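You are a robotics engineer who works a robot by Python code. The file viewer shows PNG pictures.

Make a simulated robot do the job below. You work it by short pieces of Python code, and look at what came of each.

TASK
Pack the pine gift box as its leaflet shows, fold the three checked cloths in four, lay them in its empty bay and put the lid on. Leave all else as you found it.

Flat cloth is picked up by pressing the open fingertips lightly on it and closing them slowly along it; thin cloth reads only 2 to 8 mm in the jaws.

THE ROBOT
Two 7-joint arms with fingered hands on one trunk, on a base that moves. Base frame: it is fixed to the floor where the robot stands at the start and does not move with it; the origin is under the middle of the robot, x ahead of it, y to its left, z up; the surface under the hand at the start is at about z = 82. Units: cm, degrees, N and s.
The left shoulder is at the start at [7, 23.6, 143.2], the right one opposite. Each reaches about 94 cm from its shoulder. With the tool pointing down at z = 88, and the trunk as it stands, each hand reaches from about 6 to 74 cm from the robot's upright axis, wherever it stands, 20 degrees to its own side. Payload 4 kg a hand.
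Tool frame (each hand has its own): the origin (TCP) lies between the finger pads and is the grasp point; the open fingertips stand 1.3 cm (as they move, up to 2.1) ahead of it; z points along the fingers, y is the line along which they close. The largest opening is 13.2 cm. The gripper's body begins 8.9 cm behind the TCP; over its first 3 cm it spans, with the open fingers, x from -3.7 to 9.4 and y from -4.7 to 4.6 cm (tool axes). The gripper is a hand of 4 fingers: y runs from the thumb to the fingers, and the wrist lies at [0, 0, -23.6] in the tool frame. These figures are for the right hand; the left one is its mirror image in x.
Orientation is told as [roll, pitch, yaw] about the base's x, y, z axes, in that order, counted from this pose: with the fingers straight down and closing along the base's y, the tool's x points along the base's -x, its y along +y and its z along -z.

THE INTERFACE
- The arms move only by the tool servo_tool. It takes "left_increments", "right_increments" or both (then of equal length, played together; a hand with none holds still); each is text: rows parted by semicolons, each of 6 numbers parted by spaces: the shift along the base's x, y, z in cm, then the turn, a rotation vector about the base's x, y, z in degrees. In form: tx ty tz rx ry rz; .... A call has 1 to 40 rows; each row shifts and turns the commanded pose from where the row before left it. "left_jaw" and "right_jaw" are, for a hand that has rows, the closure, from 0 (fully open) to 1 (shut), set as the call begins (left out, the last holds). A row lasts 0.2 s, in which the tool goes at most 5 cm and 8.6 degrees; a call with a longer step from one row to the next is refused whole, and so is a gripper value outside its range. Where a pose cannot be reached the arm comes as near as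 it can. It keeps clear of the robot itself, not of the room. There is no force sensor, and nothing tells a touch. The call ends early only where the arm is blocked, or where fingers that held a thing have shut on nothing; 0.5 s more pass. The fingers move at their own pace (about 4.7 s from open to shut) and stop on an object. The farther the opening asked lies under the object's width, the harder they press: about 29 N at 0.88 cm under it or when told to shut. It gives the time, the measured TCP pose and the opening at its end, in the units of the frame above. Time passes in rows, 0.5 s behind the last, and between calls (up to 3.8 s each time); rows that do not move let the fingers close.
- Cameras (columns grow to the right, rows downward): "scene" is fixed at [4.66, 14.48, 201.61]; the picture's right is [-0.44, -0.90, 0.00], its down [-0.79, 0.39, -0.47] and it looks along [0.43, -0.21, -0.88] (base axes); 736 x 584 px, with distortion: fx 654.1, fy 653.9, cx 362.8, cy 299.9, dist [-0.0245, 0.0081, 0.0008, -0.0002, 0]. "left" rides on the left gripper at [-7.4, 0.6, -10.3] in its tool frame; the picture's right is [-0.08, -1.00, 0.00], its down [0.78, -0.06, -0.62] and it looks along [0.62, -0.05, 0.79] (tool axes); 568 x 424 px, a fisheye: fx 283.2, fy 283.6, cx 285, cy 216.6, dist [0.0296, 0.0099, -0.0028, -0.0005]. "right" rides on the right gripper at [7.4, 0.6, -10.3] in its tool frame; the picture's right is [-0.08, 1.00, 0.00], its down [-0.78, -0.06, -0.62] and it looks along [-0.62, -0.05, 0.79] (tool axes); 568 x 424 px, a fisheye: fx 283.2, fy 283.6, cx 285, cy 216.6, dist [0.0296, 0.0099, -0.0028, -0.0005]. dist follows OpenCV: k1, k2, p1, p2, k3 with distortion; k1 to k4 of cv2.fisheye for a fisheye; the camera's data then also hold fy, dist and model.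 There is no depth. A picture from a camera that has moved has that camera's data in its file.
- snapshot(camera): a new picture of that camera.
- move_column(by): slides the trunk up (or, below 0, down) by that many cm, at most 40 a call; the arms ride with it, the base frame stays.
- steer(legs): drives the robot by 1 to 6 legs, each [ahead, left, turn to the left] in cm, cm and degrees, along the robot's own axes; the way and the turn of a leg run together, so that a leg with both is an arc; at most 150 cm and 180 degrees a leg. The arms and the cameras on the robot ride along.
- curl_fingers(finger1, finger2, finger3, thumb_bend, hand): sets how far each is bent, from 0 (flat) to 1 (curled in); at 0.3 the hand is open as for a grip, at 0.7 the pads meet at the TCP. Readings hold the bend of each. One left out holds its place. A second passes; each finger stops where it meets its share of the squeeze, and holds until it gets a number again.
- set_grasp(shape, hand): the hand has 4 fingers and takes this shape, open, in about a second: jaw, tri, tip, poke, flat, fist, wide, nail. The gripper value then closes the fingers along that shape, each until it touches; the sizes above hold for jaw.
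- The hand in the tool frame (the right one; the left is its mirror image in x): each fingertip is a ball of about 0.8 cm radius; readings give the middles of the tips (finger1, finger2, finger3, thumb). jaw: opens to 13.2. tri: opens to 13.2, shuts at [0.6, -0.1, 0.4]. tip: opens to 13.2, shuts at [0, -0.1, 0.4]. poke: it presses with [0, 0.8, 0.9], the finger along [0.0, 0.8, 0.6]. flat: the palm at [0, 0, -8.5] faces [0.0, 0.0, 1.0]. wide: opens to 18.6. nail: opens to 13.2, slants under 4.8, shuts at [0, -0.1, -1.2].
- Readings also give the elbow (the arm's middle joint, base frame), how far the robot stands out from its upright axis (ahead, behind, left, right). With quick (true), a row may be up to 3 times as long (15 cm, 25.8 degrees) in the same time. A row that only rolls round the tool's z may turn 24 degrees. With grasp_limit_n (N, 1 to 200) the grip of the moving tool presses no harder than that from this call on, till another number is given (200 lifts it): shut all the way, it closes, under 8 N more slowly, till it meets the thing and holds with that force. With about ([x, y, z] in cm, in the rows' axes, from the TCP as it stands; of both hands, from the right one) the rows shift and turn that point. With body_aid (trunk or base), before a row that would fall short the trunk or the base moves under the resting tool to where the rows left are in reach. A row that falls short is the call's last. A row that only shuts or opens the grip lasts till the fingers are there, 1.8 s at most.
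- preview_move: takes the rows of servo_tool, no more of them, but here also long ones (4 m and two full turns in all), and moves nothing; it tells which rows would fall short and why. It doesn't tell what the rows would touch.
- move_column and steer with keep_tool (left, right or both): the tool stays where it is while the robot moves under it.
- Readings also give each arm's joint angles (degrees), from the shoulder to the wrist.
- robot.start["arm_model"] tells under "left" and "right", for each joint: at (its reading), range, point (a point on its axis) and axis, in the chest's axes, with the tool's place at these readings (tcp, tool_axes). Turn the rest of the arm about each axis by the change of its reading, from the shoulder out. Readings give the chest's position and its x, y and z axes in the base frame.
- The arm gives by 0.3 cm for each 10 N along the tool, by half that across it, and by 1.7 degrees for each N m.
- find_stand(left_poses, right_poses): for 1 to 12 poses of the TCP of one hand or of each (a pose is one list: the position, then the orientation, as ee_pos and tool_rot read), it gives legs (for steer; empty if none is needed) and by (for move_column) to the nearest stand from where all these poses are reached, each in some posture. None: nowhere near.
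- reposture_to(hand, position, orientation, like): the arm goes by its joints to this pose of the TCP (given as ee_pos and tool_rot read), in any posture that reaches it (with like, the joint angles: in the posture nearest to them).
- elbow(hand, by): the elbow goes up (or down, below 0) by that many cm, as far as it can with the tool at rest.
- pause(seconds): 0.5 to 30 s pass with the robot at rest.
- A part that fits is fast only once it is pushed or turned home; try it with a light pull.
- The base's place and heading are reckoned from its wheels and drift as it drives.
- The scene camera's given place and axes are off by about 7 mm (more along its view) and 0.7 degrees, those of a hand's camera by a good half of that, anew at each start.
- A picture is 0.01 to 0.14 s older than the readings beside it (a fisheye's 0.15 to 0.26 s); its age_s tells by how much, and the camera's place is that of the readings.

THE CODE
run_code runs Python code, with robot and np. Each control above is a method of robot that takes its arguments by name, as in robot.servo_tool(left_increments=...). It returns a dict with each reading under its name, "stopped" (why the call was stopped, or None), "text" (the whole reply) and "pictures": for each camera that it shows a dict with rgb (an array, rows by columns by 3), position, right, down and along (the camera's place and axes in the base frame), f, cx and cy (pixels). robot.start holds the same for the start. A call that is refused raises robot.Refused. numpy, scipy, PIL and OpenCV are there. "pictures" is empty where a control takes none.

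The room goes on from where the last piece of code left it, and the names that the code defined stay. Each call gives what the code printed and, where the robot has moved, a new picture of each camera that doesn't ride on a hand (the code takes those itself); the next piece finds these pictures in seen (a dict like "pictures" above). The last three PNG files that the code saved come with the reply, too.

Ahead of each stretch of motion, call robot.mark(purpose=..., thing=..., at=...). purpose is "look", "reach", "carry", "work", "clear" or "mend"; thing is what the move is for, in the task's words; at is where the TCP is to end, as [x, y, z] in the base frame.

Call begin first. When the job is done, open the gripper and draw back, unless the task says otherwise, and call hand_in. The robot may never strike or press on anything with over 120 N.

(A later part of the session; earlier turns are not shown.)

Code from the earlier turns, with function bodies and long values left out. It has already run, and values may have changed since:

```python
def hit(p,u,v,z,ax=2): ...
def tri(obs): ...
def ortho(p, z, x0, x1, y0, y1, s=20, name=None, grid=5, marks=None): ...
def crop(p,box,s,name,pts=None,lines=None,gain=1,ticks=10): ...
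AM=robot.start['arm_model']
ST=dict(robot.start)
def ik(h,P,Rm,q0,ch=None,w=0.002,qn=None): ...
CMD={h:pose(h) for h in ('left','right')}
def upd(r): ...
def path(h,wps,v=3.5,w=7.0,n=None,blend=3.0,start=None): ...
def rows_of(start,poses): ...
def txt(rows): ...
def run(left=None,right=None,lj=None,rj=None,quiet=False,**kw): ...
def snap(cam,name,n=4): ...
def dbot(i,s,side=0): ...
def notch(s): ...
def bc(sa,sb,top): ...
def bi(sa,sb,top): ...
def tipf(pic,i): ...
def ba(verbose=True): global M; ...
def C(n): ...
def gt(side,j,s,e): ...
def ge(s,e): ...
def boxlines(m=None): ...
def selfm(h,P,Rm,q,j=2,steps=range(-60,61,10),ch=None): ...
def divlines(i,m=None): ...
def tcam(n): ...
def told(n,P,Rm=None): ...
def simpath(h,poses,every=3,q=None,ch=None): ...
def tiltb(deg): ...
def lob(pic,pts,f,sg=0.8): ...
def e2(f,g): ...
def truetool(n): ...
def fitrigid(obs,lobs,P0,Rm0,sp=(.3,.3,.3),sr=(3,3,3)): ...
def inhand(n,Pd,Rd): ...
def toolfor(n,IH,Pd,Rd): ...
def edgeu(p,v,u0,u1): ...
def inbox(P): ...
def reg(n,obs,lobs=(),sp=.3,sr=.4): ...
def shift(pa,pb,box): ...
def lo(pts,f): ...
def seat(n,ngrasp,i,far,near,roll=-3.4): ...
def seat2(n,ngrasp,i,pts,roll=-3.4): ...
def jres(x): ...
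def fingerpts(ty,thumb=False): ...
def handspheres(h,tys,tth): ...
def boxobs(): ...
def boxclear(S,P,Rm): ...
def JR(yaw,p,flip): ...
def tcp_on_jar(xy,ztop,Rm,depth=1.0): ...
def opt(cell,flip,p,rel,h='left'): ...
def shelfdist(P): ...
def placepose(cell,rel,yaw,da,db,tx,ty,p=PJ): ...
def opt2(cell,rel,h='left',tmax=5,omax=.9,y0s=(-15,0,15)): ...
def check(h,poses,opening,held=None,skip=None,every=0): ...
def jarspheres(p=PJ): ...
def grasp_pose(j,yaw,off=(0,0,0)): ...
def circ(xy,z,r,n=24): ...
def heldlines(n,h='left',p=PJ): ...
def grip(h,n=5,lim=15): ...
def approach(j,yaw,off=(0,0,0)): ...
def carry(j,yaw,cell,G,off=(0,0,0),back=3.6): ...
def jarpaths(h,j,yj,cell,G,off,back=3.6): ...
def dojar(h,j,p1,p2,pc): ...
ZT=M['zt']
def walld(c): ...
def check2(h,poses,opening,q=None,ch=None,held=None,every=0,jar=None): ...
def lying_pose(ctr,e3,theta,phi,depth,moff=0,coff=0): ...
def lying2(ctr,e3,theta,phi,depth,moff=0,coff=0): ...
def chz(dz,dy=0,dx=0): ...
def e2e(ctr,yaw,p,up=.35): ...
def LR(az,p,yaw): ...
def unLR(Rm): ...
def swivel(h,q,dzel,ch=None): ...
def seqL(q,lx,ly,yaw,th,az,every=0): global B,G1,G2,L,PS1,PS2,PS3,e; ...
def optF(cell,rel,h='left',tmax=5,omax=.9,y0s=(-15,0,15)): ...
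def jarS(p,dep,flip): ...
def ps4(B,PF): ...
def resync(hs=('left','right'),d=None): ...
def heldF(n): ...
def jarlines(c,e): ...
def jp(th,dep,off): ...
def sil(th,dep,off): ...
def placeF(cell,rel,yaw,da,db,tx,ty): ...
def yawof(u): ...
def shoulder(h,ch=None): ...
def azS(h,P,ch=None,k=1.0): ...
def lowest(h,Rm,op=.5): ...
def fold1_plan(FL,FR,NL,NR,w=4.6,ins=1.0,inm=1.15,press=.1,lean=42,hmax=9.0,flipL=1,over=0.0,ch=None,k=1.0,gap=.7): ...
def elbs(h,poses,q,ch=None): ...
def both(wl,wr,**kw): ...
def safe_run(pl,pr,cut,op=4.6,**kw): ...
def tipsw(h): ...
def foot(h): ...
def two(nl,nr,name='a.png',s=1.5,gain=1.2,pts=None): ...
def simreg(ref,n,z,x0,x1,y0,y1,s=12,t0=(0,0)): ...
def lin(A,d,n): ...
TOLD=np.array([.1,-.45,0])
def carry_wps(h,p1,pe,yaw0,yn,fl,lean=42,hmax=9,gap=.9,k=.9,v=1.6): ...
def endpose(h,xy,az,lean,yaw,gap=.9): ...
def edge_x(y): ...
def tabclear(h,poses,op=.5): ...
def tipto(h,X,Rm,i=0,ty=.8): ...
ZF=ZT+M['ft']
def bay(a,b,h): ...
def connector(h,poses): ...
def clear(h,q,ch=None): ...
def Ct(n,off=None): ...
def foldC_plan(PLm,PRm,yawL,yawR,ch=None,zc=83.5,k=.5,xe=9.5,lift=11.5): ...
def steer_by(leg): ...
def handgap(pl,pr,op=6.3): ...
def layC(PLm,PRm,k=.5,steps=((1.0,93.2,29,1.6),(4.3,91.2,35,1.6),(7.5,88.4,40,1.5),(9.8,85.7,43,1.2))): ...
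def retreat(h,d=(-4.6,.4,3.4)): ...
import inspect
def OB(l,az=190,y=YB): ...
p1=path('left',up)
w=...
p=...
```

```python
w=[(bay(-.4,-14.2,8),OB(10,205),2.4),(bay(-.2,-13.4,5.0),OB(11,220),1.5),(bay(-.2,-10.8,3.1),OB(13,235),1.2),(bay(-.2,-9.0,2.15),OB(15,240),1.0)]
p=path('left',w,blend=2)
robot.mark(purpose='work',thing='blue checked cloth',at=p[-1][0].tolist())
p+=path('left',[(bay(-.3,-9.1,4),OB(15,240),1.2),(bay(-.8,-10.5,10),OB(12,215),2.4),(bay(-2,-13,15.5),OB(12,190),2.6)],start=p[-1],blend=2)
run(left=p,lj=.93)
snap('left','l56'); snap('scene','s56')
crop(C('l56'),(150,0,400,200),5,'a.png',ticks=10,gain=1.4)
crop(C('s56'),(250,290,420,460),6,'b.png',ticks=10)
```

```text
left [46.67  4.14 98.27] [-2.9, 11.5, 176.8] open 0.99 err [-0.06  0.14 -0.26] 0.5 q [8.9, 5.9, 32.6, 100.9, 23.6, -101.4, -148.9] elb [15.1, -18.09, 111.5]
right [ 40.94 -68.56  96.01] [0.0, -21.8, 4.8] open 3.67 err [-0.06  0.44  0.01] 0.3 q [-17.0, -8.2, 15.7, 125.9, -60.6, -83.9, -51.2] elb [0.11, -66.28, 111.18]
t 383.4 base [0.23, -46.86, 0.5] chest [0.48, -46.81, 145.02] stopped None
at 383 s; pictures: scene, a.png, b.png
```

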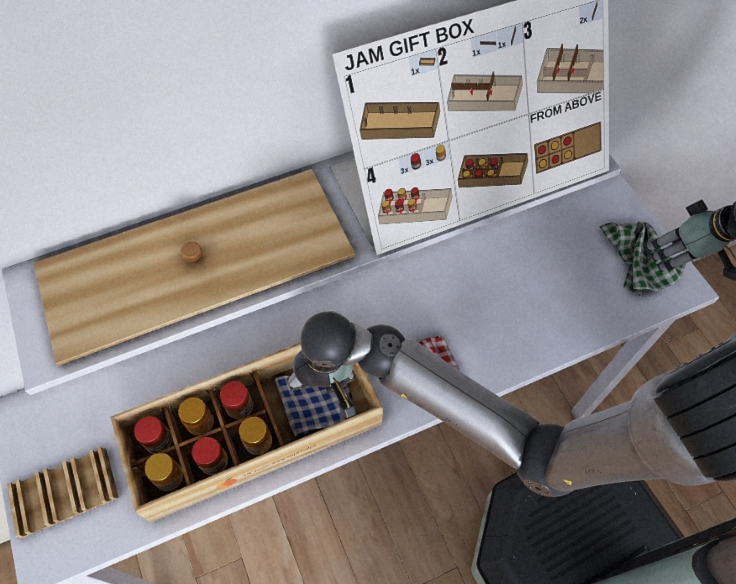

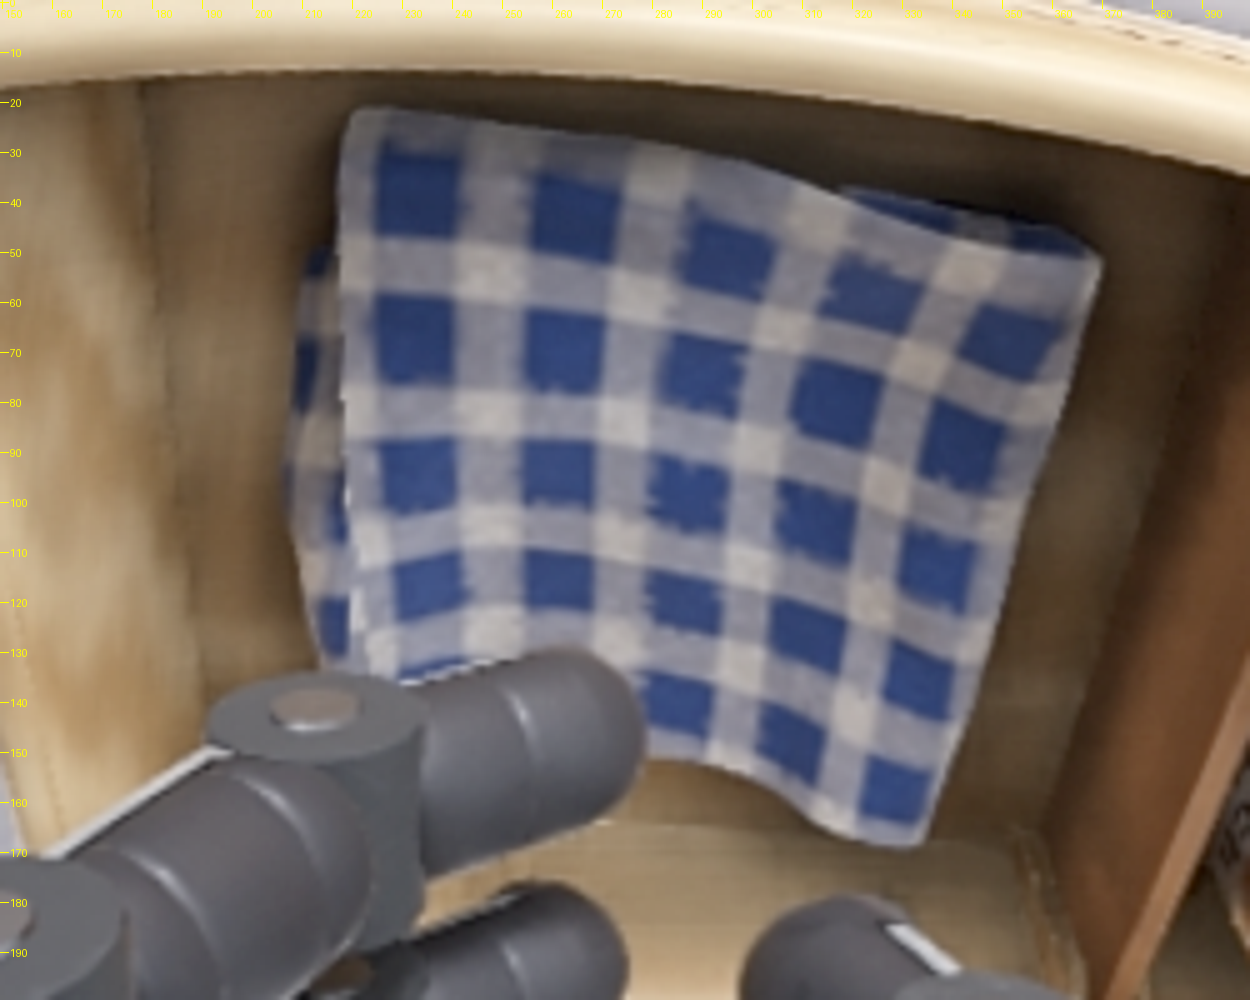

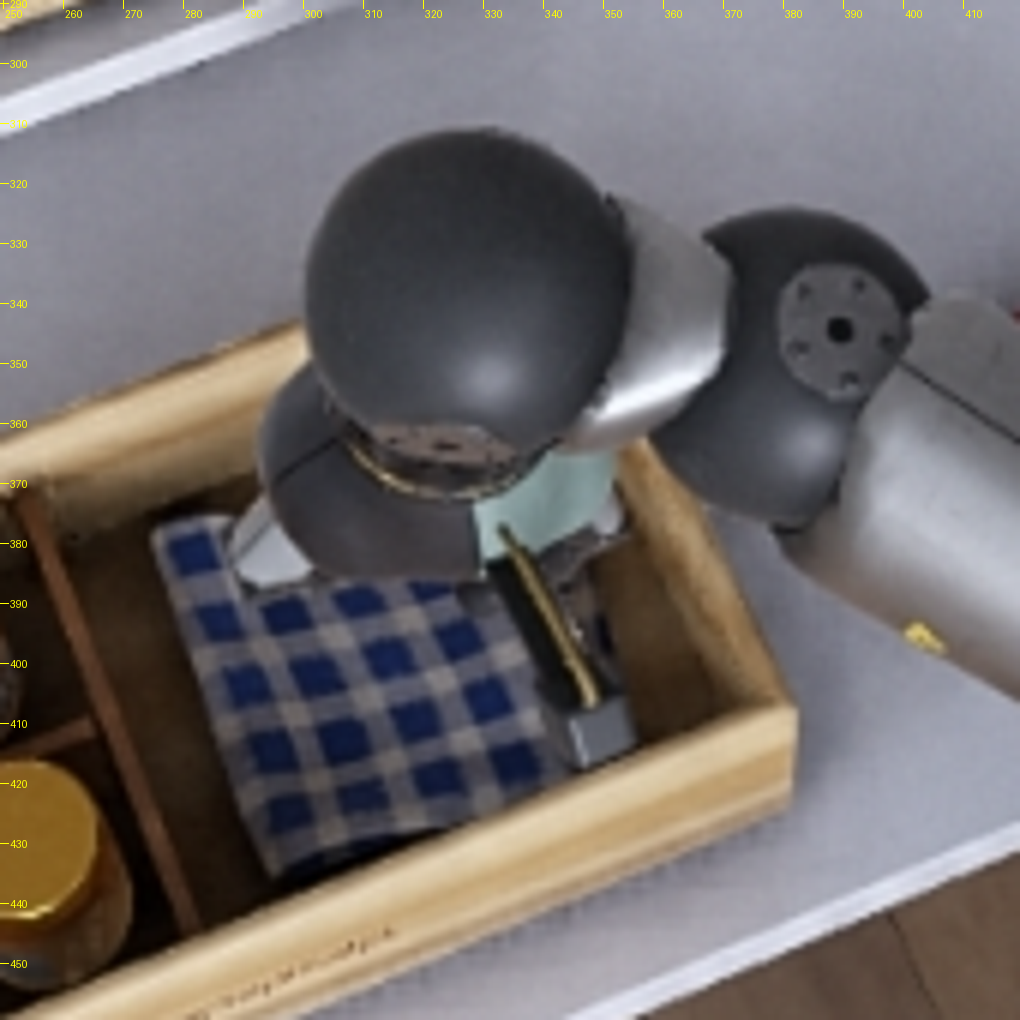

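```python
snap('right','r56',8); snap('scene','s56',8)
crop(C('r56'),(125,10,345,205),5,'a.png',ticks=10,gain=1.3)
crop(C('s56'),(590,210,700,305),10,'b.png',ticks=10,gain=1.3)
crop(C('l52'),(0,50,130,225),6,'c.png',ticks=10,gain=1.3)
```

```text
at 383 s; pictures: a.png, b.png, c.png
```

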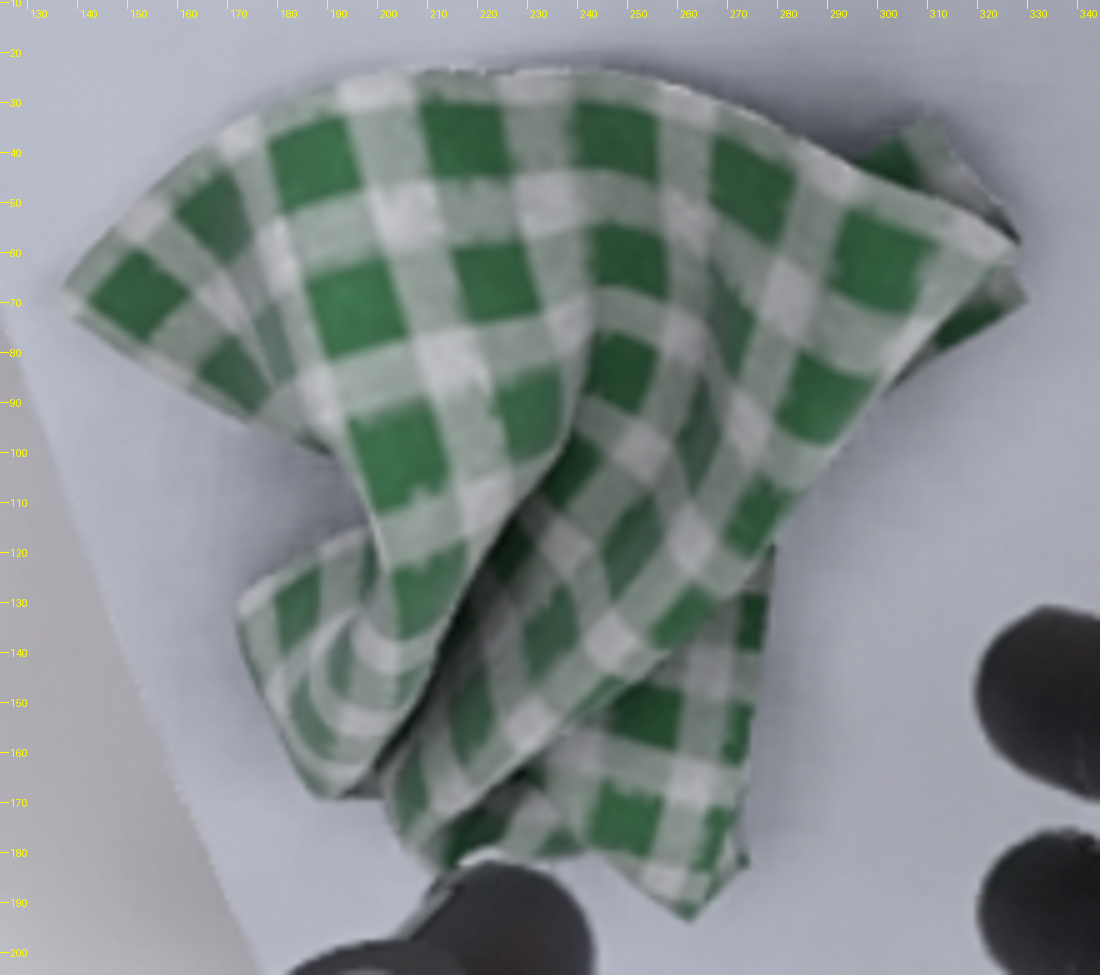

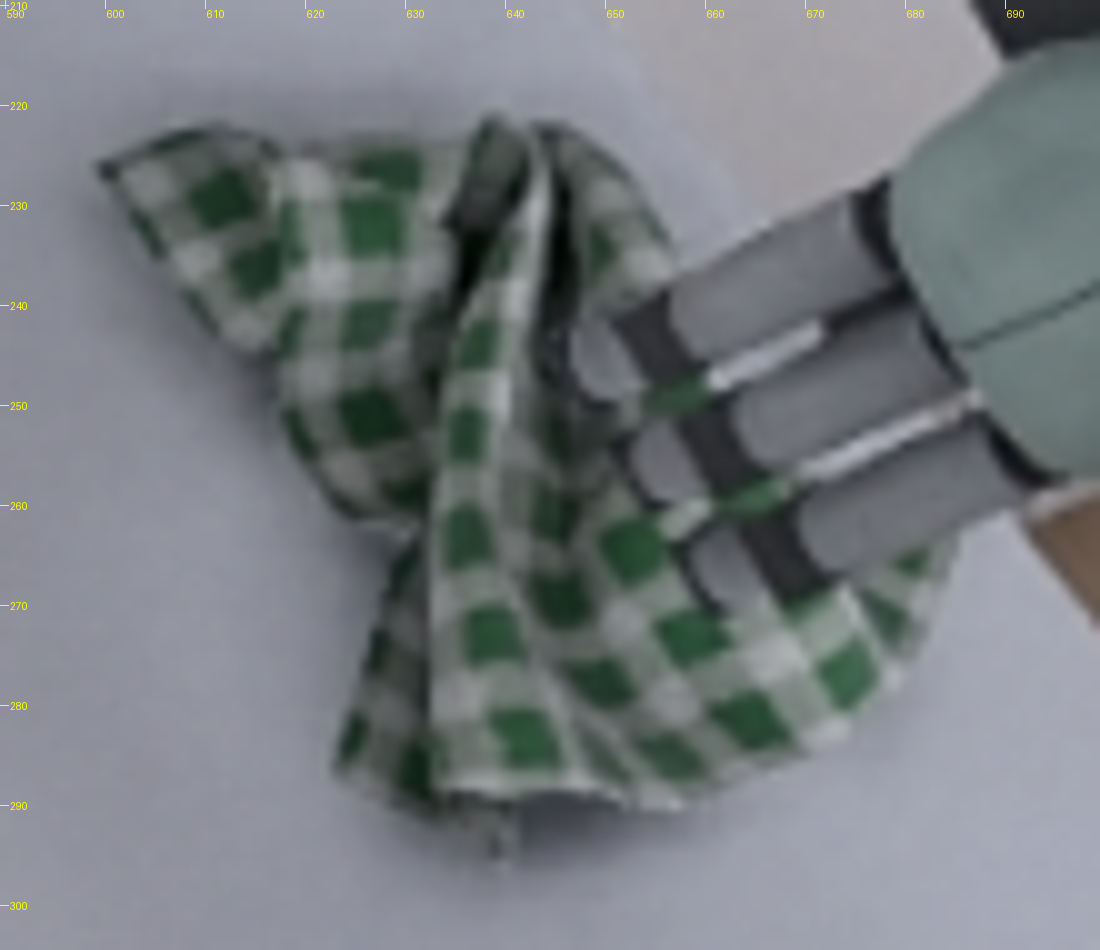

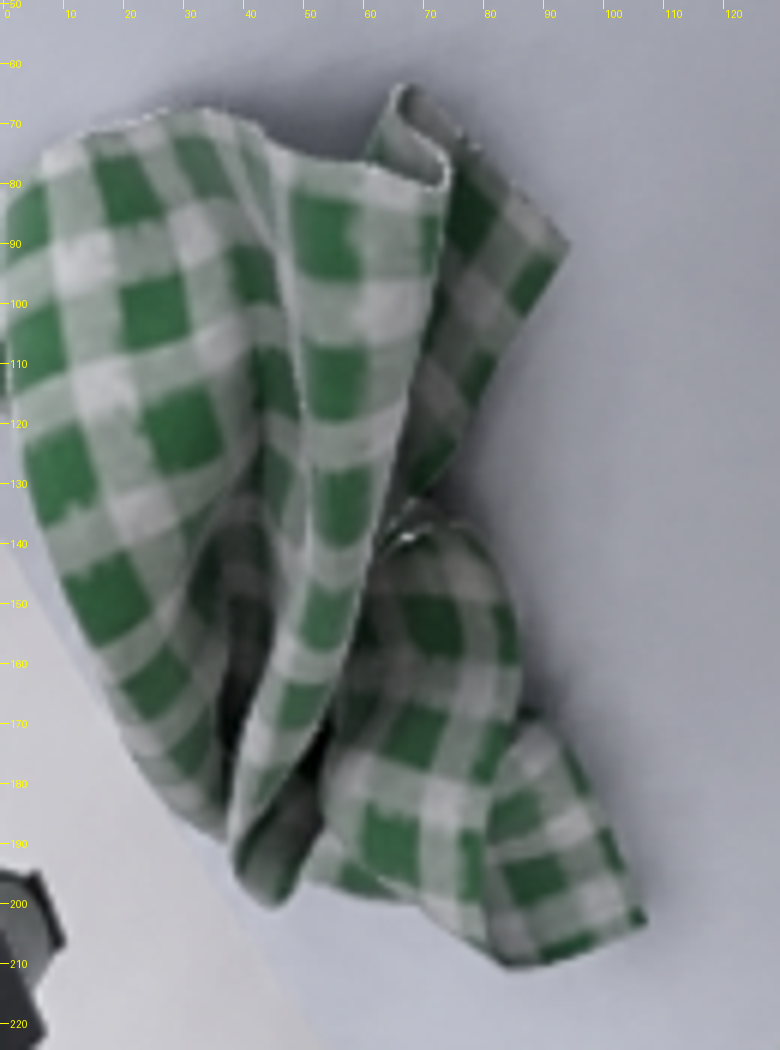

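```python
print(TOLD)
G={'NL':[('r56',329,69),('s56',623,286.5),('l52',94,90)],'pleat top':[('r56',328,57),('s56',633,288),('l52',74,80)],'pleat bot':[('r56',309,32),('s56',639.5,295),('l52',66,64)],'FL':[('s56',599,226),('l52',107,203),('r56',274,182)],'FLb':[('r56',262,193),('l52',85,210),('s56',612,222)]}
for k,v in G.items():
    print(k,tri([(C(n),u,w) for n,u,w in v]),[np.round(hit(C(n),u,w,ZT+.2),1) for n,u,w in v])
print('NR',hit(C('r56'),137,69,ZT+.2),'FR',hit(C('r56'),172,130,ZT+.2))
ortho(C('r56'),ZT+.3,33,63,-85,-57,36,'a.png',grid=2)
ortho(C('s56'),ZT+.3,33,63,-85,-57,36,'b.png',grid=2)
ortho(C('r28'),ZT+.3,33,63,-85,-57,36,'c.png',grid=2)
```

```text
[ 0.1  -0.45  0.  ]
NL (array([ 42.27, -64.37,  82.22]), [0.18, 0.07, 0.16]) [array([ 41.9, -64.4,  82.5]), array([ 42.2, -64.1,  82.5]), array([ 42.3, -64.3,  82.5])]
pleat top (array([ 40.37, -64.9 ,  83.83]), [0.27, 0.2, 0.13]) [array([ 40.8, -64.6,  82.5]), array([ 41. , -65.8,  82.5]), array([ 40.8, -66.2,  82.5])]
pleat bot (array([ 38.97, -66.22,  82.35]), [0.22, 0.19, 0.25]) [array([ 38.7, -66.2,  82.5]), array([ 39. , -65.9,  82.5]), array([ 39.1, -66.4,  82.5])]
FL (array([ 57.04, -69.16,  82.77]), [0.24, 0.31, 0.14]) [array([ 57.2, -69.1,  82.5]), array([ 57.6, -69.9,  82.5]), array([ 57.2, -69.2,  82.5])]
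FLb (array([ 55.38, -70.44,  85.47]), [0.13, 0.3, 0.26]) [array([ 59.5, -70.8,  82.5]), array([ 58.8, -74.5,  82.5]), array([ 56.7, -72.3,  82.5])]
NR [ 40.74 -80.17  82.46] FR [ 48.04 -79.06  82.46]
at 383 s; pictures: a.png, b.png, c.png
```

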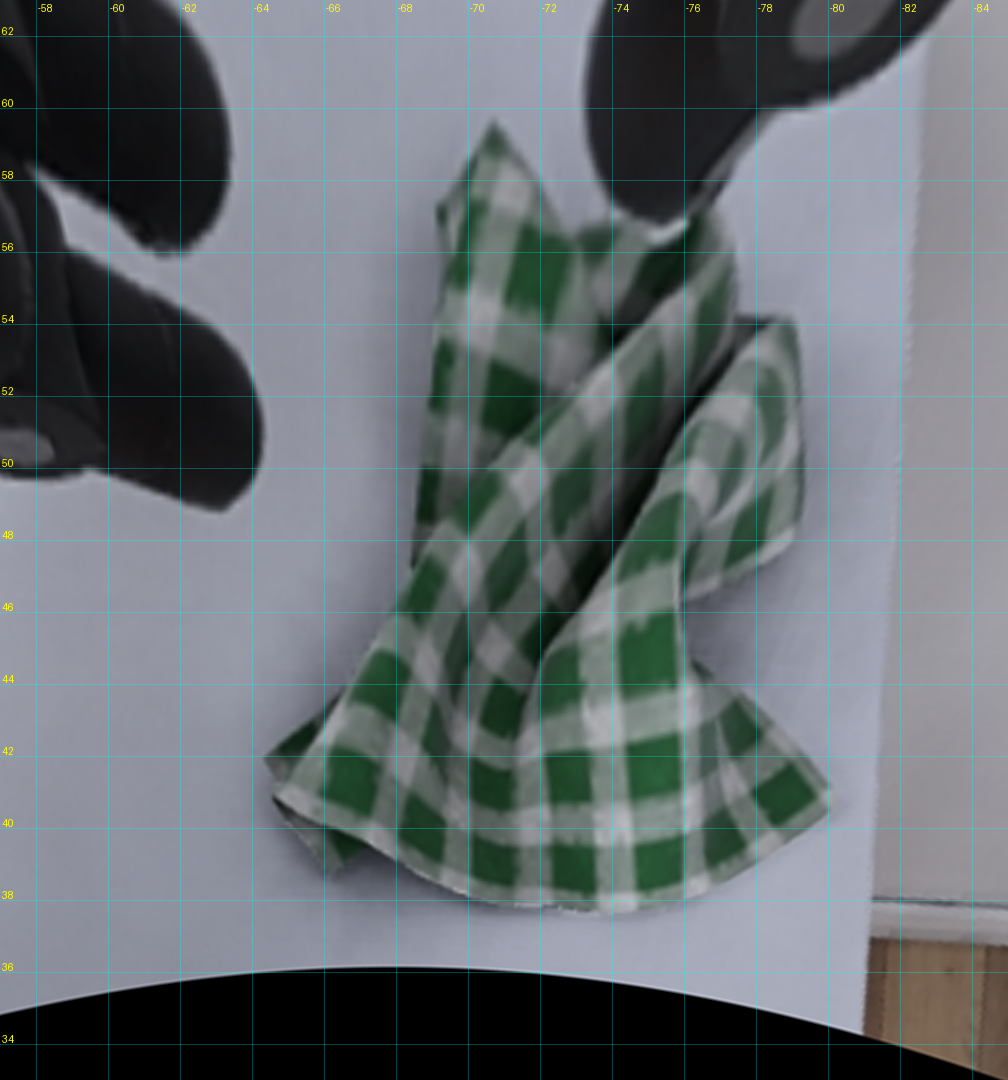

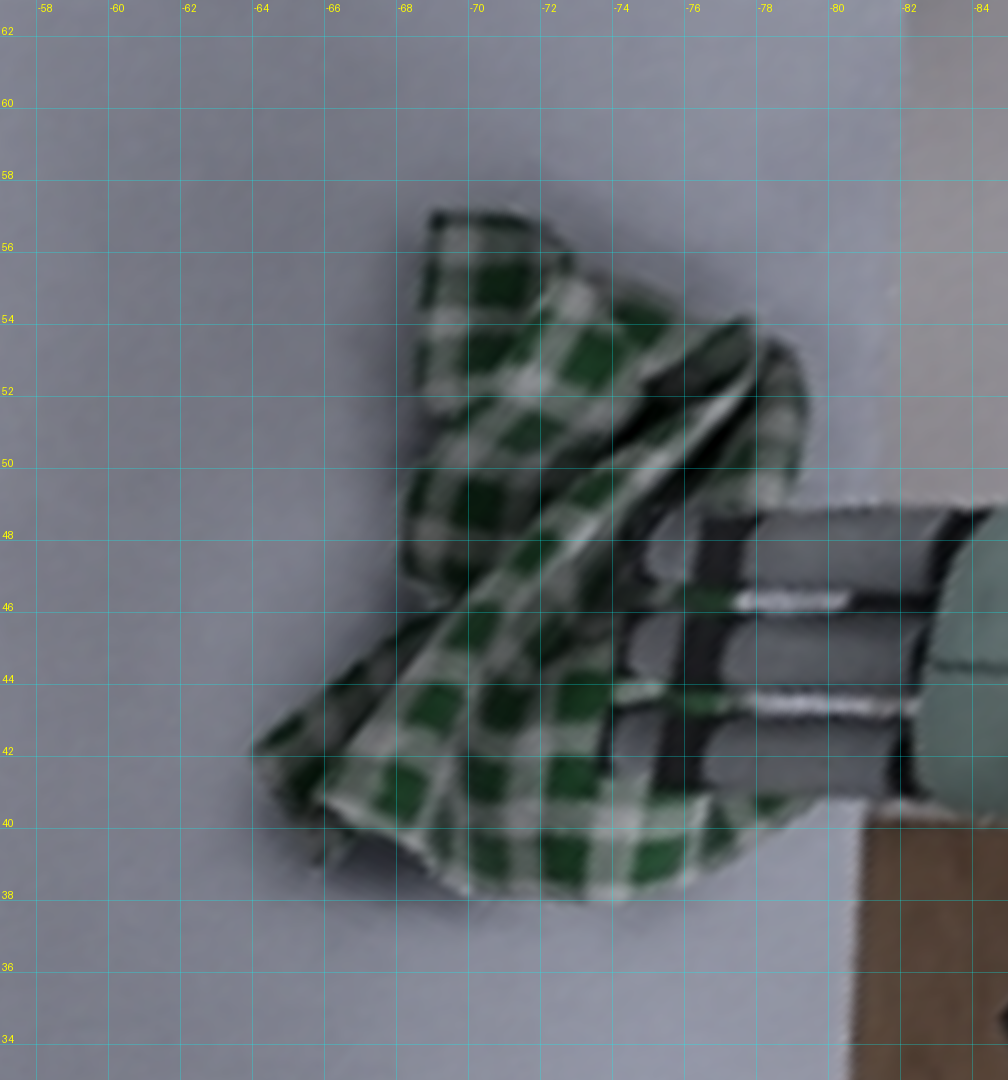

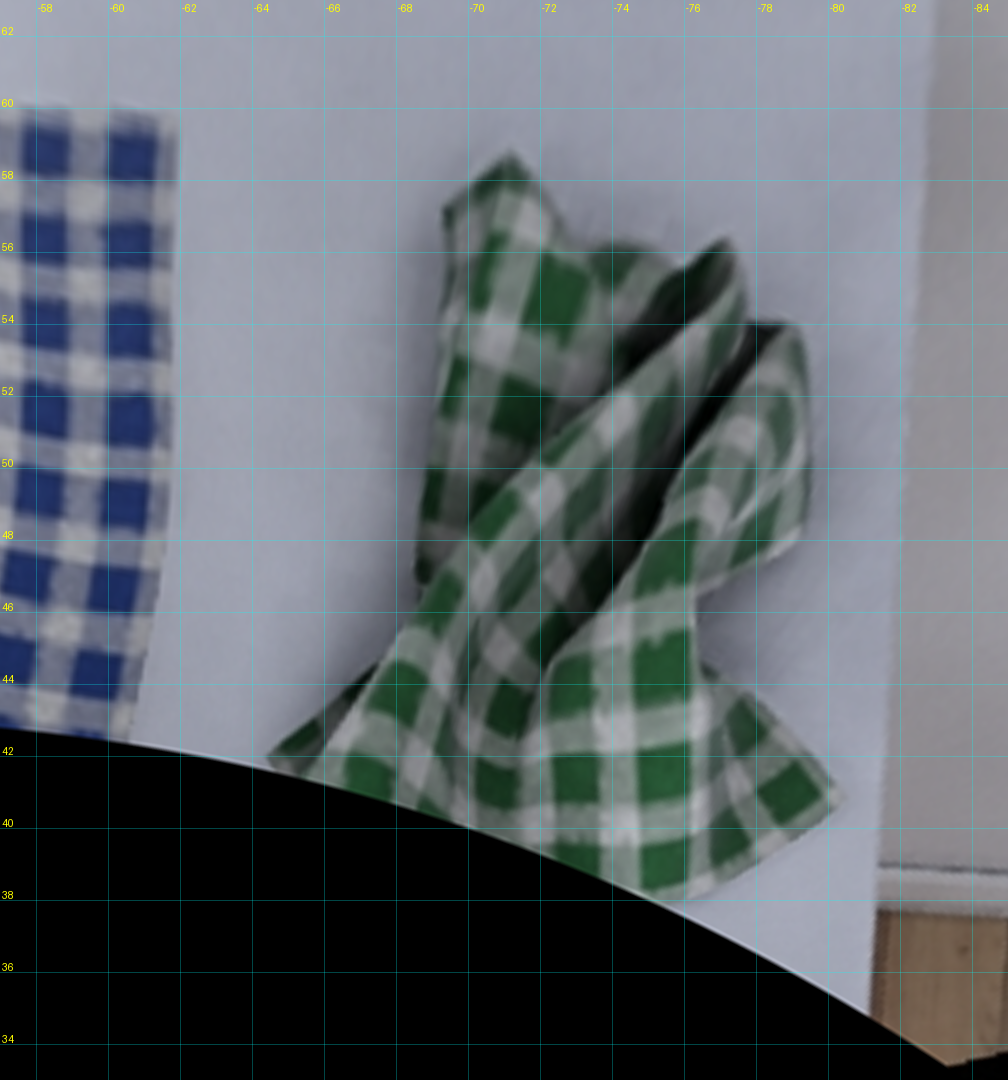

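```python
print(np.round(handspheres('left',(7.4,)*3,7.6),1))
print(AM['left']['range'],AM['right']['range'])
```

```text
[[ -2.3   7.4   0.5   0.8]
 [ -2.3   7.2  -0.3   0.8]
 [ -2.3   7.   -1.    0.8]
 [ -2.3   6.8  -1.8   1.1]
 [ -2.3   6.4  -2.9   1. ]
 [ -2.3   6.   -3.9   1. ]
 [ -2.3   5.5  -5.    1.2]
 [ -2.3   4.8  -6.4   1.1]
 [ -2.3   4.1  -7.8   1.1]
 [  0.    7.4   0.5   0.8]
 [  0.    7.2  -0.3   0.8]
 [  0.    7.   -1.    0.8]
 [  0.    6.8  -1.8   1.1]
 [  0.    6.4  -2.9   1. ]
 [  0.    6.   -3.9   1. ]
 [  0.    5.5  -5.    1.2]
 [  0.    4.8  -6.4   1.1]
 [  0.    4.1  -7.8   1.1]
 [  2.3   7.4   0.5   0.8]
 [  2.3   7.2  -0.3   0.8]
 [  2.3   7.   -1.    0.8]
 [  2.3   6.8  -1.8   1.1]
 [  2.3   6.4  -2.9   1. ]
 [  2.3   6.   -3.9   1. ]
 [  2.3   5.5  -5.    1.2]
 [  2.3   4.8  -6.4   1.1]
 [  2.3   4.1  -7.8   1.1]
 [  0.   -7.6   0.5   1. ]
 [  0.   -7.4  -0.2   1. ]
 [  0.   -7.2  -0.9   1. ]
 [  0.   -7.   -1.6   1.2]
 [  0.   -6.6  -2.7   1.1]
 [  0.   -6.1  -3.7   1.1]
 [  0.   -5.6  -4.7   1.4]
 [  0.   -4.8  -6.1   1.2]
 [  0.   -4.   -7.5   1.2]
 [ -1.3  -2.3 -10.5   2.6]
 [ -1.3  -2.3 -13.    2.6]
 [ -1.3   0.  -10.5   2.6]
 [ -1.3   0.  -13.    2.6]
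 [ -1.3   2.3 -10.5   2.6]
 [ -1.3   2.3 -13.    2.6]
 [  1.3  -2.3 -10.5   2.6]
 [  1.3  -2.3 -13.    2.6]
 [  1.3   0.  -10.5   2.6]
 [  1.3   0.  -13.    2.6]
 [  1.3   2.3 -10.5   2.6]
 [  1.3   2.3 -13.    2.6]
 [ -7.7   0.6 -10.7   2. ]
 [ -5.    0.6 -11.5   1.2]]
[[-66.0, 170.0], [-23.0, 147.0], [-147.0, 147.0], [2.0, 144.0], [-84.0, 84.0], [-115.0, 115.0], [-172.0, 172.0]] [[-66.0, 170.0], [-23.0, 147.0], [-147.0, 147.0], [2.0, 144.0], [-84.0, 84.0], [-115.0, 115.0], [-172.0, 172.0]]
at 383 s; pictures: none, as the robot has not moved
```

```python
TH=np.array([0,-7.6,.4])
def thumbto(X,Rm): return (np.array(X,float)-Rm@TH,Rm)
RLg=LR(190,8,-60); RRg=LR(20,4,115)
zc=ZT+.85
hl=thumbto([44.0,-63.6,zc+2.6],RLg); hr=thumbto([40.6,-78.8,zc+2.8],RRg)
print(hl[0],hr[0])
wl=[([45,-8,99],LR(185,14,-170),3.6),([45,-45,95],LR(170,14,-85),4.2),(hl[0]+[0,1,3],LR(185,10,-62),3.0),(hl[0],RLg,1.5)]
wr=[([37,-78,94],LR(200,8,70),3.0),(hr[0]+[0,0,2],RRg,2),(hr[0],RRg,1.5)]
pl,pr=both(wl,wr,w=8.0); print(len(pl))
ql=check2('left',pl,13.2,every=3); qr=check2('right',pr,13.2,every=3); print(handgap(pl,pr,13.2))
dl=path('left',[thumbto([42.3,-65.7,zc],RLg),thumbto([40,-56,zc],RLg),thumbto([37.3,-47,zc],RLg)],start=pl[-1],n=12)
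dr=path('right',[thumbto([40.7,-78.7,zc],RRg),thumbto([39.5,-77.5,zc],RRg),thumbto([36.1,-68.9,zc],RRg)],start=pr[-1],n=12)
check2('left',dl,13.2,q=ql,every=3); check2('right',dr,13.2,q=qr,every=3); print(handgap(dl,dr,13.2))
```

```text
[ 50.46 -59.82  87.1 ] [ 33.76 -82.    86.84]
25
Traceback (most recent call last):
  File "code140", line 4, in clear
    c=_clear0(h,q,ch); P,Rm,_,_=fk(h,q,ch); s=1 if h=='left' else -1
  File "code20", line 12, in clear
    d={k:shelfdist(c)-r for k,(c,r) in sp.items()}; k=min(d,key=d.get); return round(d[k],1),k
         ~~~~~~~~~^^^
  File "code51", line 3, in shelfdist
    q=rv([0,0,-TH])@(np.array(P)-[55.2,42.4,0]); lo=np.array([0,-97.5,115.3]); hi=np.array([22,0,120.0])
      ~~^^^^^^^^^^^
  File "code6", line 6, in rv
    def rv(v): return Rot.from_rotvec(np.array(v,float),degrees=True).as_matrix()
                                      ~~~~~~~~^^^^^^^^^
ValueError: setting an array element with a sequence. The requested array has an inhomogeneous shape after 1 dimensions. The detected shape was (3,) + inhomogeneous part.
at 383 s; pictures: none, as the robot has not moved
```

```python
THB=np.array([0,-7.6,.4])
def thumbto(X,Rm): return (np.array(X,float)-Rm@THB,Rm)
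q0=np.array([12,9,-52,109,23,-104,-65.])
for TH in (-3.2,-3.3,-3.4,-3.5,-3.6):
    q,_=ik('left',p1[0][0],p1[0][1],q0); print(TH,clear('left',q))
import re
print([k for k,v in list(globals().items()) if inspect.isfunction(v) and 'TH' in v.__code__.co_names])
```

```text
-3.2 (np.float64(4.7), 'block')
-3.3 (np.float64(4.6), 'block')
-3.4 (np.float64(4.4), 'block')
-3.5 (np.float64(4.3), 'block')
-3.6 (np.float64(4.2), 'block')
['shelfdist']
at 383 s; pictures: none, as the robot has not moved
```

```python
TH=-3.65
ql=check2('left',pl,13.2,every=3); qr=check2('right',pr,13.2,every=3); print(handgap(pl,pr,13.2))
dl=path('left',[thumbto([42.3,-65.7,zc],RLg),thumbto([40,-56,zc],RLg),thumbto([37.3,-47,zc],RLg)],start=pl[-1],n=12)
dr=path('right',[thumbto([40.7,-78.7,zc],RRg),thumbto([39.5,-77.5,zc],RRg),thumbto([36.1,-68.9,zc],RRg)],start=pr[-1],n=12)
check2('left',dl,13.2,q=ql,every=3); check2('right',dr,13.2,q=qr,every=3); print(handgap(dl,dr,13.2))
```

```text
0 [46.65  3.44 98.56] [   9.    6.   32.  101.   24. -102. -148.] block {'shelf': 3.4, 'box': 5.5, 'wall': 24.3, 'table': 14.2, 'lim': 13.4, 'jars': 8.2}
3 [45.52 -4.54 98.84] [   1.    3.   21.  112.   29. -102. -133.] block {'shelf': 4.1, 'box': 7.6, 'wall': 23.9, 'table': 14.8, 'lim': 12.6, 'jars': 13.4}
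6 [ 45.   -14.77  98.27] [  -6.    7.    2.  118.   37. -101. -100.] block {'shelf': 4.5, 'box': 5.7, 'wall': 21.8, 'table': 13.9, 'lim': 13.9, 'jars': 23.0}
9 [ 45.   -24.9   97.17] [  -4.   14.  -20.  118.   44. -100.  -62.] hb1.52.3 {'shelf': 5.3, 'box': 14.5, 'wall': 19.5, 'table': 12.2, 'lim': 15.2, 'jars': 34.6}
12 [ 45.   -35.03  96.08] [  5.  15. -41. 113.  51. -99. -26.] hb1.52.3 {'shelf': 5.8, 'box': 26.9, 'wall': 18.4, 'table': 10.7, 'lim': 16.2, 'jars': 47.2}
15 [ 45.42 -44.84  94.76] [ 14.   8. -56. 102.  59. -97.   2.] fl {'shelf': 5.6, 'box': 32.6, 'wall': 17.5, 'table': 9.4, 'lim': 17.8, 'jars': 56.2}
18 [ 48.11 -52.88  92.21] [ 18.  -8. -54.  81.  60. -91.  12.] j6 {'shelf': 2.0, 'box': 38.8, 'wall': 14.2, 'table': 7.1, 'lim': 15.1, 'jars': 62.4}
21 [ 50.34 -58.9   89.08] [ 20. -23. -44.  58.  51. -79.  25.] j6 {'shelf': 2.0, 'box': 45.4, 'wall': 11.7, 'table': 4.3, 'lim': 0.0, 'jars': 67.3}
24 [ 50.46 -59.82  87.1 ] [ 22. -23. -43.  53.  38. -78.  39.] j6 {'shelf': 3.7, 'box': 44.9, 'wall': 11.6, 'table': 2.5, 'lim': 0.0, 'jars': 68.1}
{'shelf': (0.7, 19), 'box': (5.5, 0), 'wall': (11.6, 22), 'table': (2.5, 24), 'jars': (8.2, 0), 'ik': (0.0, 24), 'q6': (102, 5), 'lim': (0.0, 21)}
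0 [ 40.96 -69.1   95.98] [-16.  -9.  17. 125. -61. -84. -53.] hb-1.52.3 {'shelf': 15.4, 'box': 55.6, 'wall': 26.4, 'table': 11.6, 'lim': 13.8, 'jars': 75.7}
3 [ 40.3  -70.57  95.65] [-11. -22.  31. 124. -67. -88. -76.] block {'shelf': 16.5, 'box': 57.0, 'wall': 25.7, 'table': 11.1, 'lim': 1.0, 'jars': 77.1}
6 [ 39.23 -72.98  95.12] [ -14.  -23.   28.  125.  -30.  -92. -128.] block {'shelf': 18.3, 'box': 59.8, 'wall': 24.7, 'table': 10.3, 'lim': 0.0, 'jars': 80.0}
9 [ 38.16 -75.39  94.58] [ -10.  -23.   32.  124.  -28.  -96. -151.] block {'shelf': 20.4, 'box': 63.3, 'wall': 24.0, 'table': 9.8, 'lim': 0.0, 'jars': 83.7}
12 [ 37.07 -77.68  93.86] [  -8.  -22.   36.  122.  -32. -100. -167.] block {'shelf': 22.2, 'box': 65.8, 'wall': 24.0, 'table': 9.3, 'lim': 1.2, 'jars': 87.9}
15 [ 35.87 -79.39  92.21] [  -1.  -23.   47.  117.  -54. -104. -172.] block {'shelf': 24.2, 'box': 65.4, 'wall': 24.7, 'table': 8.2, 'lim': 0.0, 'jars': 91.8}
18 [ 34.64 -80.91  90.25] [   9.  -23.   59.  108.  -81. -110. -172.] j6 {'shelf': 25.6, 'box': 65.2, 'wall': 26.2, 'table': 6.5, 'lim': 0.0, 'jars': 92.3}
21 [ 33.83 -81.91  87.98] [   4.  -17.   52.  103.  -84. -108. -172.] j6 {'shelf': 25.6, 'box': 67.5, 'wall': 27.5, 'table': 3.8, 'lim': 0.0, 'jars': 92.5}
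24 [ 33.76 -82.    86.84] [   3.  -15.   51.  101.  -84. -106. -172.] j6 {'shelf': 26.1, 'box': 68.2, 'wall': 27.6, 'table': 2.7, 'lim': 0.0, 'jars': 92.4}
{'shelf': (15.4, 0), 'box': (55.6, 0), 'wall': (23.9, 11), 'table': (2.7, 24), 'jars': (75.7, 0), 'ik': (1.0, 21), 'q6': (111, 19), 'lim': (0.0, 4)}
(np.float64(13.8), 24)
0 [ 50.29 -60.03  86.85] [ 22. -23. -43.  53.  37. -77.  41.] j6 {'shelf': 4.1, 'box': 44.9, 'wall': 11.8, 'table': 2.2, 'lim': 0.0, 'jars': 68.3}
3 [ 48.35 -59.1   84.81] [ 18. -21. -44.  56.  36. -76.  42.] j6 {'shelf': 5.6, 'box': 43.6, 'wall': 13.8, 'table': 0.2, 'lim': 2.4, 'jars': 67.4}
6 [ 46.22 -51.62  84.5 ] [ 11.  -9. -45.  74.  38. -82.  38.] j6 {'shelf': 5.8, 'box': 38.1, 'wall': 16.4, 'table': -0.1, 'lim': 13.6, 'jars': 59.9}
9 [ 44.19 -44.65  84.5 ] [  5.  -1. -42.  86.  38. -84.  34.] j6 {'shelf': 7.6, 'box': 32.5, 'wall': 18.8, 'table': -0.1, 'lim': 22.1, 'jars': 53.0}
11 [ 43.76 -43.22  84.5 ] [  3.   1. -41.  88.  38. -84.  33.] j6 {'shelf': 8.0, 'box': 31.0, 'wall': 19.4, 'table': -0.1, 'lim': 23.6, 'jars': 51.5}
{'shelf': (4.1, 0), 'box': (31.0, 11), 'wall': (11.8, 0), 'table': (-0.1, 4), 'jars': (51.5, 11), 'ik': (0.0, 11), 'q6': (84, 11), 'lim': (0.0, 0)}
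0 [ 33.76 -81.99  86.65] [   3.  -15.   51.  101.  -84. -106. -172.] j6 {'shelf': 26.2, 'box': 68.3, 'wall': 27.6, 'table': 2.5, 'lim': 0.0, 'jars': 92.4}
3 [ 33.09 -80.87  85.06] [  -1.  -13.   46.  100.  -84. -102. -168.] j6 {'shelf': 26.1, 'box': 69.1, 'wall': 28.4, 'table': 0.9, 'lim': 0.0, 'jars': 91.3}
6 [ 31.05 -76.6   84.04] [  -8.  -12.   36.  103.  -84.  -98. -158.] j6 {'shelf': 24.0, 'box': 66.9, 'wall': 30.7, 'table': -0.1, 'lim': 0.0, 'jars': 87.2}
9 [ 29.54 -72.82  84.04] [ -13.  -12.   29.  105.  -84.  -98. -151.] j6 {'shelf': 22.3, 'box': 63.3, 'wall': 32.4, 'table': -0.1, 'lim': 0.1, 'jars': 83.7}
11 [ 29.26 -72.1   84.04] [ -14.  -12.   27.  106.  -84.  -97. -150.] j6 {'shelf': 22.0, 'box': 62.6, 'wall': 32.8, 'table': -0.1, 'lim': 0.3, 'jars': 83.1}
{'shelf': (22.0, 11), 'box': (62.6, 11), 'wall': (27.6, 0), 'table': (-0.1, 5), 'jars': (83.1, 11), 'ik': (0.4, 0), 'q6': (106, 0), 'lim': (0.0, 0)}
(np.float64(12.8), 2)
at 383 s; pictures: none, as the robot has not moved
```

```python
def fing_up(Rm):
    t=np.array([[-2.3,7.4,.5],[0,7.4,.5],[2.3,7.4,.5]])@Rm.T; return t[:,2].min()-(Rm@THB)[2]
import io,contextlib
def qcheck(h,ps,op,q=None):
    b=io.StringIO()
    with contextlib.redirect_stdout(b): q=check2(h,ps,op,q=q)
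    return q,eval(b.getvalue())
for yw,az,l in ((-60,160,15),(-60,160,22),(-75,150,18),(-90,140,15),(-90,150,22),(-40,170,20)):
    R_=LR(az,l,yw); hl=thumbto([44.0,-63.6,zc+2.6],R_)
    pl=path('left',[([45,-8,99],LR(185,14,-170),3.6),([45,-43,95],LR(165,18,yw-20),4.2),(hl[0]+[0,1,3],R_,3.0),(hl[0],R_,1.5),thumbto([42.3,-65.7,zc],R_)],w=8)
    q,w=qcheck('left',pl,13.2); print(yw,az,l,'fingers up',round(fing_up(R_),1),np.round(q),{k:w[k] for k in ('shelf','lim','ik')})
for yw,az,l in ((60,280,8),(45,260,12),(60,260,14),(75,280,10),(30,250,12)):
    R_=LR(az,l,yw); hr=thumbto([40.6,-78.8,zc+2.8],R_)
    pr=path('right',[(hr[0]+[0,0,3],R_,3),(hr[0],R_,1.5),thumbto([40.7,-78.7,zc],R_)],w=8)
    q,w=qcheck('right',pr,13.2); dr=path('right',[thumbto([36.1,-68.9,zc],R_)],start=pr[-1]); q2,w2=qcheck('right',dr,13.2,q)
    print(yw,az,l,'fingers up',round(fing_up(R_),1),np.round(q),np.round(q2),{k:(w[k],w2[k]) for k in ('lim','ik')})
```

```text
-60 160 15 fingers up 1.9 [ 12. -23. -40.  59.  37. -65.  37.] {'shelf': (1.6, 21), 'lim': (0.0, 22), 'ik': (0.0, 26)}
-60 160 22 fingers up 2.9 [  6. -23. -39.  66.  40. -57.  30.] {'shelf': (3.4, 0), 'lim': (0.0, 23), 'ik': (0.0, 26)}
-75 150 18 fingers up 2.7 [ 12. -23. -38.  60.  30. -63.  26.] {'shelf': (1.5, 20), 'lim': (0.0, 20), 'ik': (0.0, 25)}
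-90 140 15 fingers up 2.5 [ 17. -23. -38.  54.  17. -66.  26.] {'shelf': (0.3, 18), 'lim': (0.0, 19), 'ik': (0.0, 24)}
-90 150 22 fingers up 4.3 [ 11. -23. -40.  61.  29. -59.  14.] {'shelf': (2.7, 19), 'lim': (0.0, 19), 'ik': (0.0, 24)}
-40 170 20 fingers up 1.8 [  5. -23. -41.  66.  49. -57.  44.] {'shelf': (3.4, 0), 'lim': (0.0, 27), 'ik': (0.0, 28)}
60 280 8 fingers up 1.0 [ -12.  -16.   30.  106.  -23.  -94. -158.] [ -26.  -12.    9.  113.  -21.  -89. -142.] {'lim': ((0.0, 2), (7.0, 1)), 'ik': ((0.0, 13), (0.0, 6))}
45 260 12 fingers up 1.3 [ -10.  -20.   31.  107.  -10.  -92. -159.] [ -26.  -18.   10.  114.   -7.  -86. -145.] {'lim': ((0.0, 2), (2.2, 2)), 'ik': ((0.0, 11), (0.0, 6))}
60 260 14 fingers up 0.6 [  -7.  -23.   41.  106.  -22.  -94. -172.] [ -26.  -23.   16.  114.   -2.  -86. -172.] {'lim': ((0.0, 2), (0.0, 0)), 'ik': ((1.2, 8), (0.8, 2))}
75 280 10 fingers up 0.6 [  -6.  -19.   43.  104.  -41.  -96. -169.] [ -22.  -20.   24.  112.  -41.  -90. -153.] {'lim': ((0.0, 2), (1.6, 3)), 'ik': ((0.7, 9), (0.0, 6))}
30 250 12 fingers up 1.5 [ -10.  -20.   30.  107.  -17.  -90. -136.] [ -25.  -15.    7.  113.  -11.  -84. -122.] {'lim': ((0.0, 2), (2.9, 1)), 'ik': ((0.0, 9), (0.0, 6))}
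at 383 s; pictures: none, as the robot has not moved
```

```python
print(hit(C('s56'),580,418,0),hit(C('s56'),560,450,20),hit(C('s56'),490,490,20))
print({k:v for k,v in ST.items() if 'stand' in k or 'out' in k})
RLg=LR(160,20,-62); RRg=LR(255,12,35)
print(fing_up(RLg),fing_up(RRg))
hl=thumbto([44.0,-63.6,zc+2.6],RLg); hr=thumbto([40.6,-78.8,zc+2.8],RRg)
wl=[([45,-8,99],LR(185,14,-170),3.6),([44.5,-43,95],LR(165,20,-85),4.2),(hl[0]+[-1,1,3],RLg,3.0),(hl[0],RLg,1.5)]
wr=[(hr[0]+[0,0,3],RRg,2.5),(hr[0],RRg,1.5)]
pl,pr=both(wl,wr,w=8.0); print(len(pl))
dl=path('left',[thumbto([42.3,-65.7,zc],RLg),thumbto([40,-56,zc],RLg),thumbto([37.3,-47,zc],RLg)],start=pl[-1],n=12)
dr=path('right',[thumbto([40.7,-78.7,zc],RRg),thumbto([39.5,-77.5,zc],RRg),thumbto([36.1,-68.9,zc],RRg)],start=pr[-1],n=12)
ql=check2('left',pl+dl,13.2,every=4); qr=check2('right',pr+dr,13.2,every=4); print(handgap(pl+dl,pr+dr,13.2))
print(robot.preview_move(left_increments=txt(rows_of(CMD['left'],pl+dl)),right_increments=txt(rows_of(CMD['right'],pr+dr)))['text'])
```

```text
[ 35.09 -76.05   0.  ] [ 27.  -56.5  20. ] [ 26.54 -33.02  20.  ]
{'stands out': [50.0, 29.0, 57.0, 34.0], "left joints allow a turn about the tool's z of": [80.0, -350.0], "right joints allow a turn about the tool's z of": [330.0, -50.0], 'left hand out of reach, approached as far as the arm can': 'row 1'}
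2.754280776918665 1.5405110519821794
26
0 [46.66  3.46 98.55] [   9.    6.   32.  101.   24. -102. -148.] block {'shelf': 3.4, 'box': 5.5, 'wall': 24.4, 'table': 14.2, 'lim': 13.4, 'jars': 8.2}
4 [45.19 -7.7  98.82] [  -2.    3.   16.  115.   31. -102. -125.] block {'shelf': 4.4, 'box': 7.0, 'wall': 23.5, 'table': 14.9, 'lim': 12.8, 'jars': 16.1}
8 [ 44.82 -20.35  97.59] [ -7.   7.  -7. 119.  42. -99. -83.] block {'shelf': 5.5, 'box': 9.6, 'wall': 20.5, 'table': 12.5, 'lim': 16.0, 'jars': 29.3}
12 [ 44.64 -32.88  96.16] [ -2.  12. -32. 117.  55. -93. -40.] hb1.52.3 {'shelf': 6.7, 'box': 24.6, 'wall': 19.0, 'table': 10.3, 'lim': 21.9, 'jars': 44.9}
16 [ 45.21 -45.02  94.42] [  7.   5. -52. 104.  68. -87.  -9.] hb-1.52.3 {'shelf': 7.5, 'box': 34.8, 'wall': 17.8, 'table': 8.4, 'lim': 15.6, 'jars': 55.9}
20 [ 48.35 -55.74  91.62] [  6. -17. -42.  83.  60. -71.   5.] j6 {'shelf': 4.7, 'box': 43.7, 'wall': 14.0, 'table': 6.1, 'lim': 5.7, 'jars': 64.5}
24 [ 50.22 -59.81  88.04] [  8. -23. -37.  69.  46. -63.  21.] j6 {'shelf': 4.6, 'box': 45.4, 'wall': 12.0, 'table': 2.7, 'lim': 0.0, 'jars': 68.0}
28 [ 49.   -60.18  86.21] [  7. -23. -38.  68.  43. -61.  25.] j6 {'shelf': 6.7, 'box': 45.3, 'wall': 13.2, 'table': 0.9, 'lim': 0.5, 'jars': 68.4}
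32 [ 46.05 -51.68  85.23] [ -3. -13. -35.  85.  41. -64.  20.] j6 {'shelf': 9.6, 'box': 39.4, 'wall': 16.7, 'table': -0.1, 'lim': 9.8, 'jars': 59.9}
36 [ 43.7  -43.64  85.23] [-11.  -8. -27.  97.  34. -67.  17.] j6 {'shelf': 12.0, 'box': 31.5, 'wall': 19.5, 'table': -0.1, 'lim': 15.1, 'jars': 51.8}
37 [ 43.59 -43.28  85.23] [-11.  -8. -26.  98.  34. -67.  16.] j6 {'shelf': 12.2, 'box': 31.1, 'wall': 19.7, 'table': -0.1, 'lim': 15.2, 'jars': 51.5}
{'shelf': (3.4, 0), 'box': (5.4, 6), 'wall': (11.9, 25), 'table': (-0.1, 30), 'jars': (8.2, 0), 'ik': (0.0, 37), 'q6': (102, 5), 'lim': (0.0, 22)}
0 [ 40.98 -69.02  95.97] [-16.  -9.  16. 125. -61. -84. -52.] hb-1.52.3 {'shelf': 15.4, 'box': 55.5, 'wall': 26.5, 'table': 11.6, 'lim': 14.4, 'jars': 75.6}
4 [ 40.41 -69.46  95.3 ] [-14. -18.  25. 124. -65. -86. -64.] block {'shelf': 16.2, 'box': 55.9, 'wall': 26.6, 'table': 11.1, 'lim': 5.2, 'jars': 76.0}
8 [ 39.08 -70.5   93.73] [ -16.  -23.   24.  124.  -25.  -90. -113.] block {'shelf': 17.8, 'box': 56.9, 'wall': 26.8, 'table': 9.8, 'lim': 0.0, 'jars': 77.0}
12 [ 37.51 -71.73  91.85] [ -13.  -23.   26.  120.  -12.  -96. -136.] block {'shelf': 19.7, 'box': 58.3, 'wall': 27.2, 'table': 7.6, 'lim': 0.0, 'jars': 78.6}
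16 [ 36.47 -72.54  89.87] [ -10.  -22.   29.  116.  -14.  -98. -143.] block {'shelf': 21.3, 'box': 59.5, 'wall': 27.5, 'table': 5.3, 'lim': 0.7, 'jars': 79.8}
20 [ 36.19 -72.76  88.12] [ -10.  -22.   30.  113.  -14.  -97. -144.] block {'shelf': 22.4, 'box': 59.8, 'wall': 27.6, 'table': 3.5, 'lim': 1.5, 'jars': 80.2}
24 [ 36.19 -72.76  87.35] [ -10.  -21.   30.  111.  -14.  -96. -144.] block {'shelf': 22.8, 'box': 59.8, 'wall': 27.6, 'table': 2.7, 'lim': 1.7, 'jars': 80.2}
28 [ 35.92 -72.34  86.08] [ -11.  -21.   30.  110.  -14.  -93. -144.] j6 {'shelf': 23.3, 'box': 59.4, 'wall': 27.9, 'table': 1.4, 'lim': 2.0, 'jars': 79.8}
32 [ 33.49 -67.36  84.52] [ -19.  -20.   19.  111.  -13.  -88. -137.] j6 {'shelf': 21.4, 'box': 54.8, 'wall': 30.7, 'table': -0.1, 'lim': 2.9, 'jars': 75.3}
36 [ 31.76 -63.04  84.52] [ -25.  -17.    9.  113.  -10.  -85. -130.] j6 {'shelf': 20.0, 'box': 50.8, 'wall': 32.7, 'table': -0.1, 'lim': 6.3, 'jars': 71.4}
37 [ 31.69 -62.86  84.52] [ -25.  -17.    8.  113.  -10.  -85. -129.] j6 {'shelf': 20.0, 'box': 50.6, 'wall': 32.7, 'table': -0.1, 'lim': 6.5, 'jars': 71.2}
{'shelf': (15.4, 0), 'box': (50.6, 37), 'wall': (26.5, 0), 'table': (-0.1, 31), 'jars': (71.2, 37), 'ik': (0.0, 37), 'q6': (98, 18), 'lim': (0.0, 6)}
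(np.float64(6.9), 29)
left hand would fall short: row 22 (row 22: the arm would meet the robot's body; short by 1.7 cm and 2.0 degrees; another posture of the arm reaches the last pose; with body_aid the robot looks for a place from which the rows are in reach)
right hand would fall short: row 21, 28, 29, 30, 31, 32 (row 21: the arm would meet the robot's body; short by 0.4 cm and 0.0 degrees; another posture of the arm reaches the last pose; with body_aid the robot looks for a place from which the rows are in reach)
left fingertips at the last pose, as now bent (base frame): [[45.8, -44.5, 85.4], [44.8, -42.5, 84.8], [43.7, -40.6, 84.2], [42.5, -43.8, 84.4]]
right fingertips at the last pose, as now bent (base frame): [[28.3, -61.6, 84.0], [30.1, -60.3, 84.4], [32.0, -59.0, 84.8], [33.3, -64.7, 83.8]]
at 383 s; pictures: scene
```

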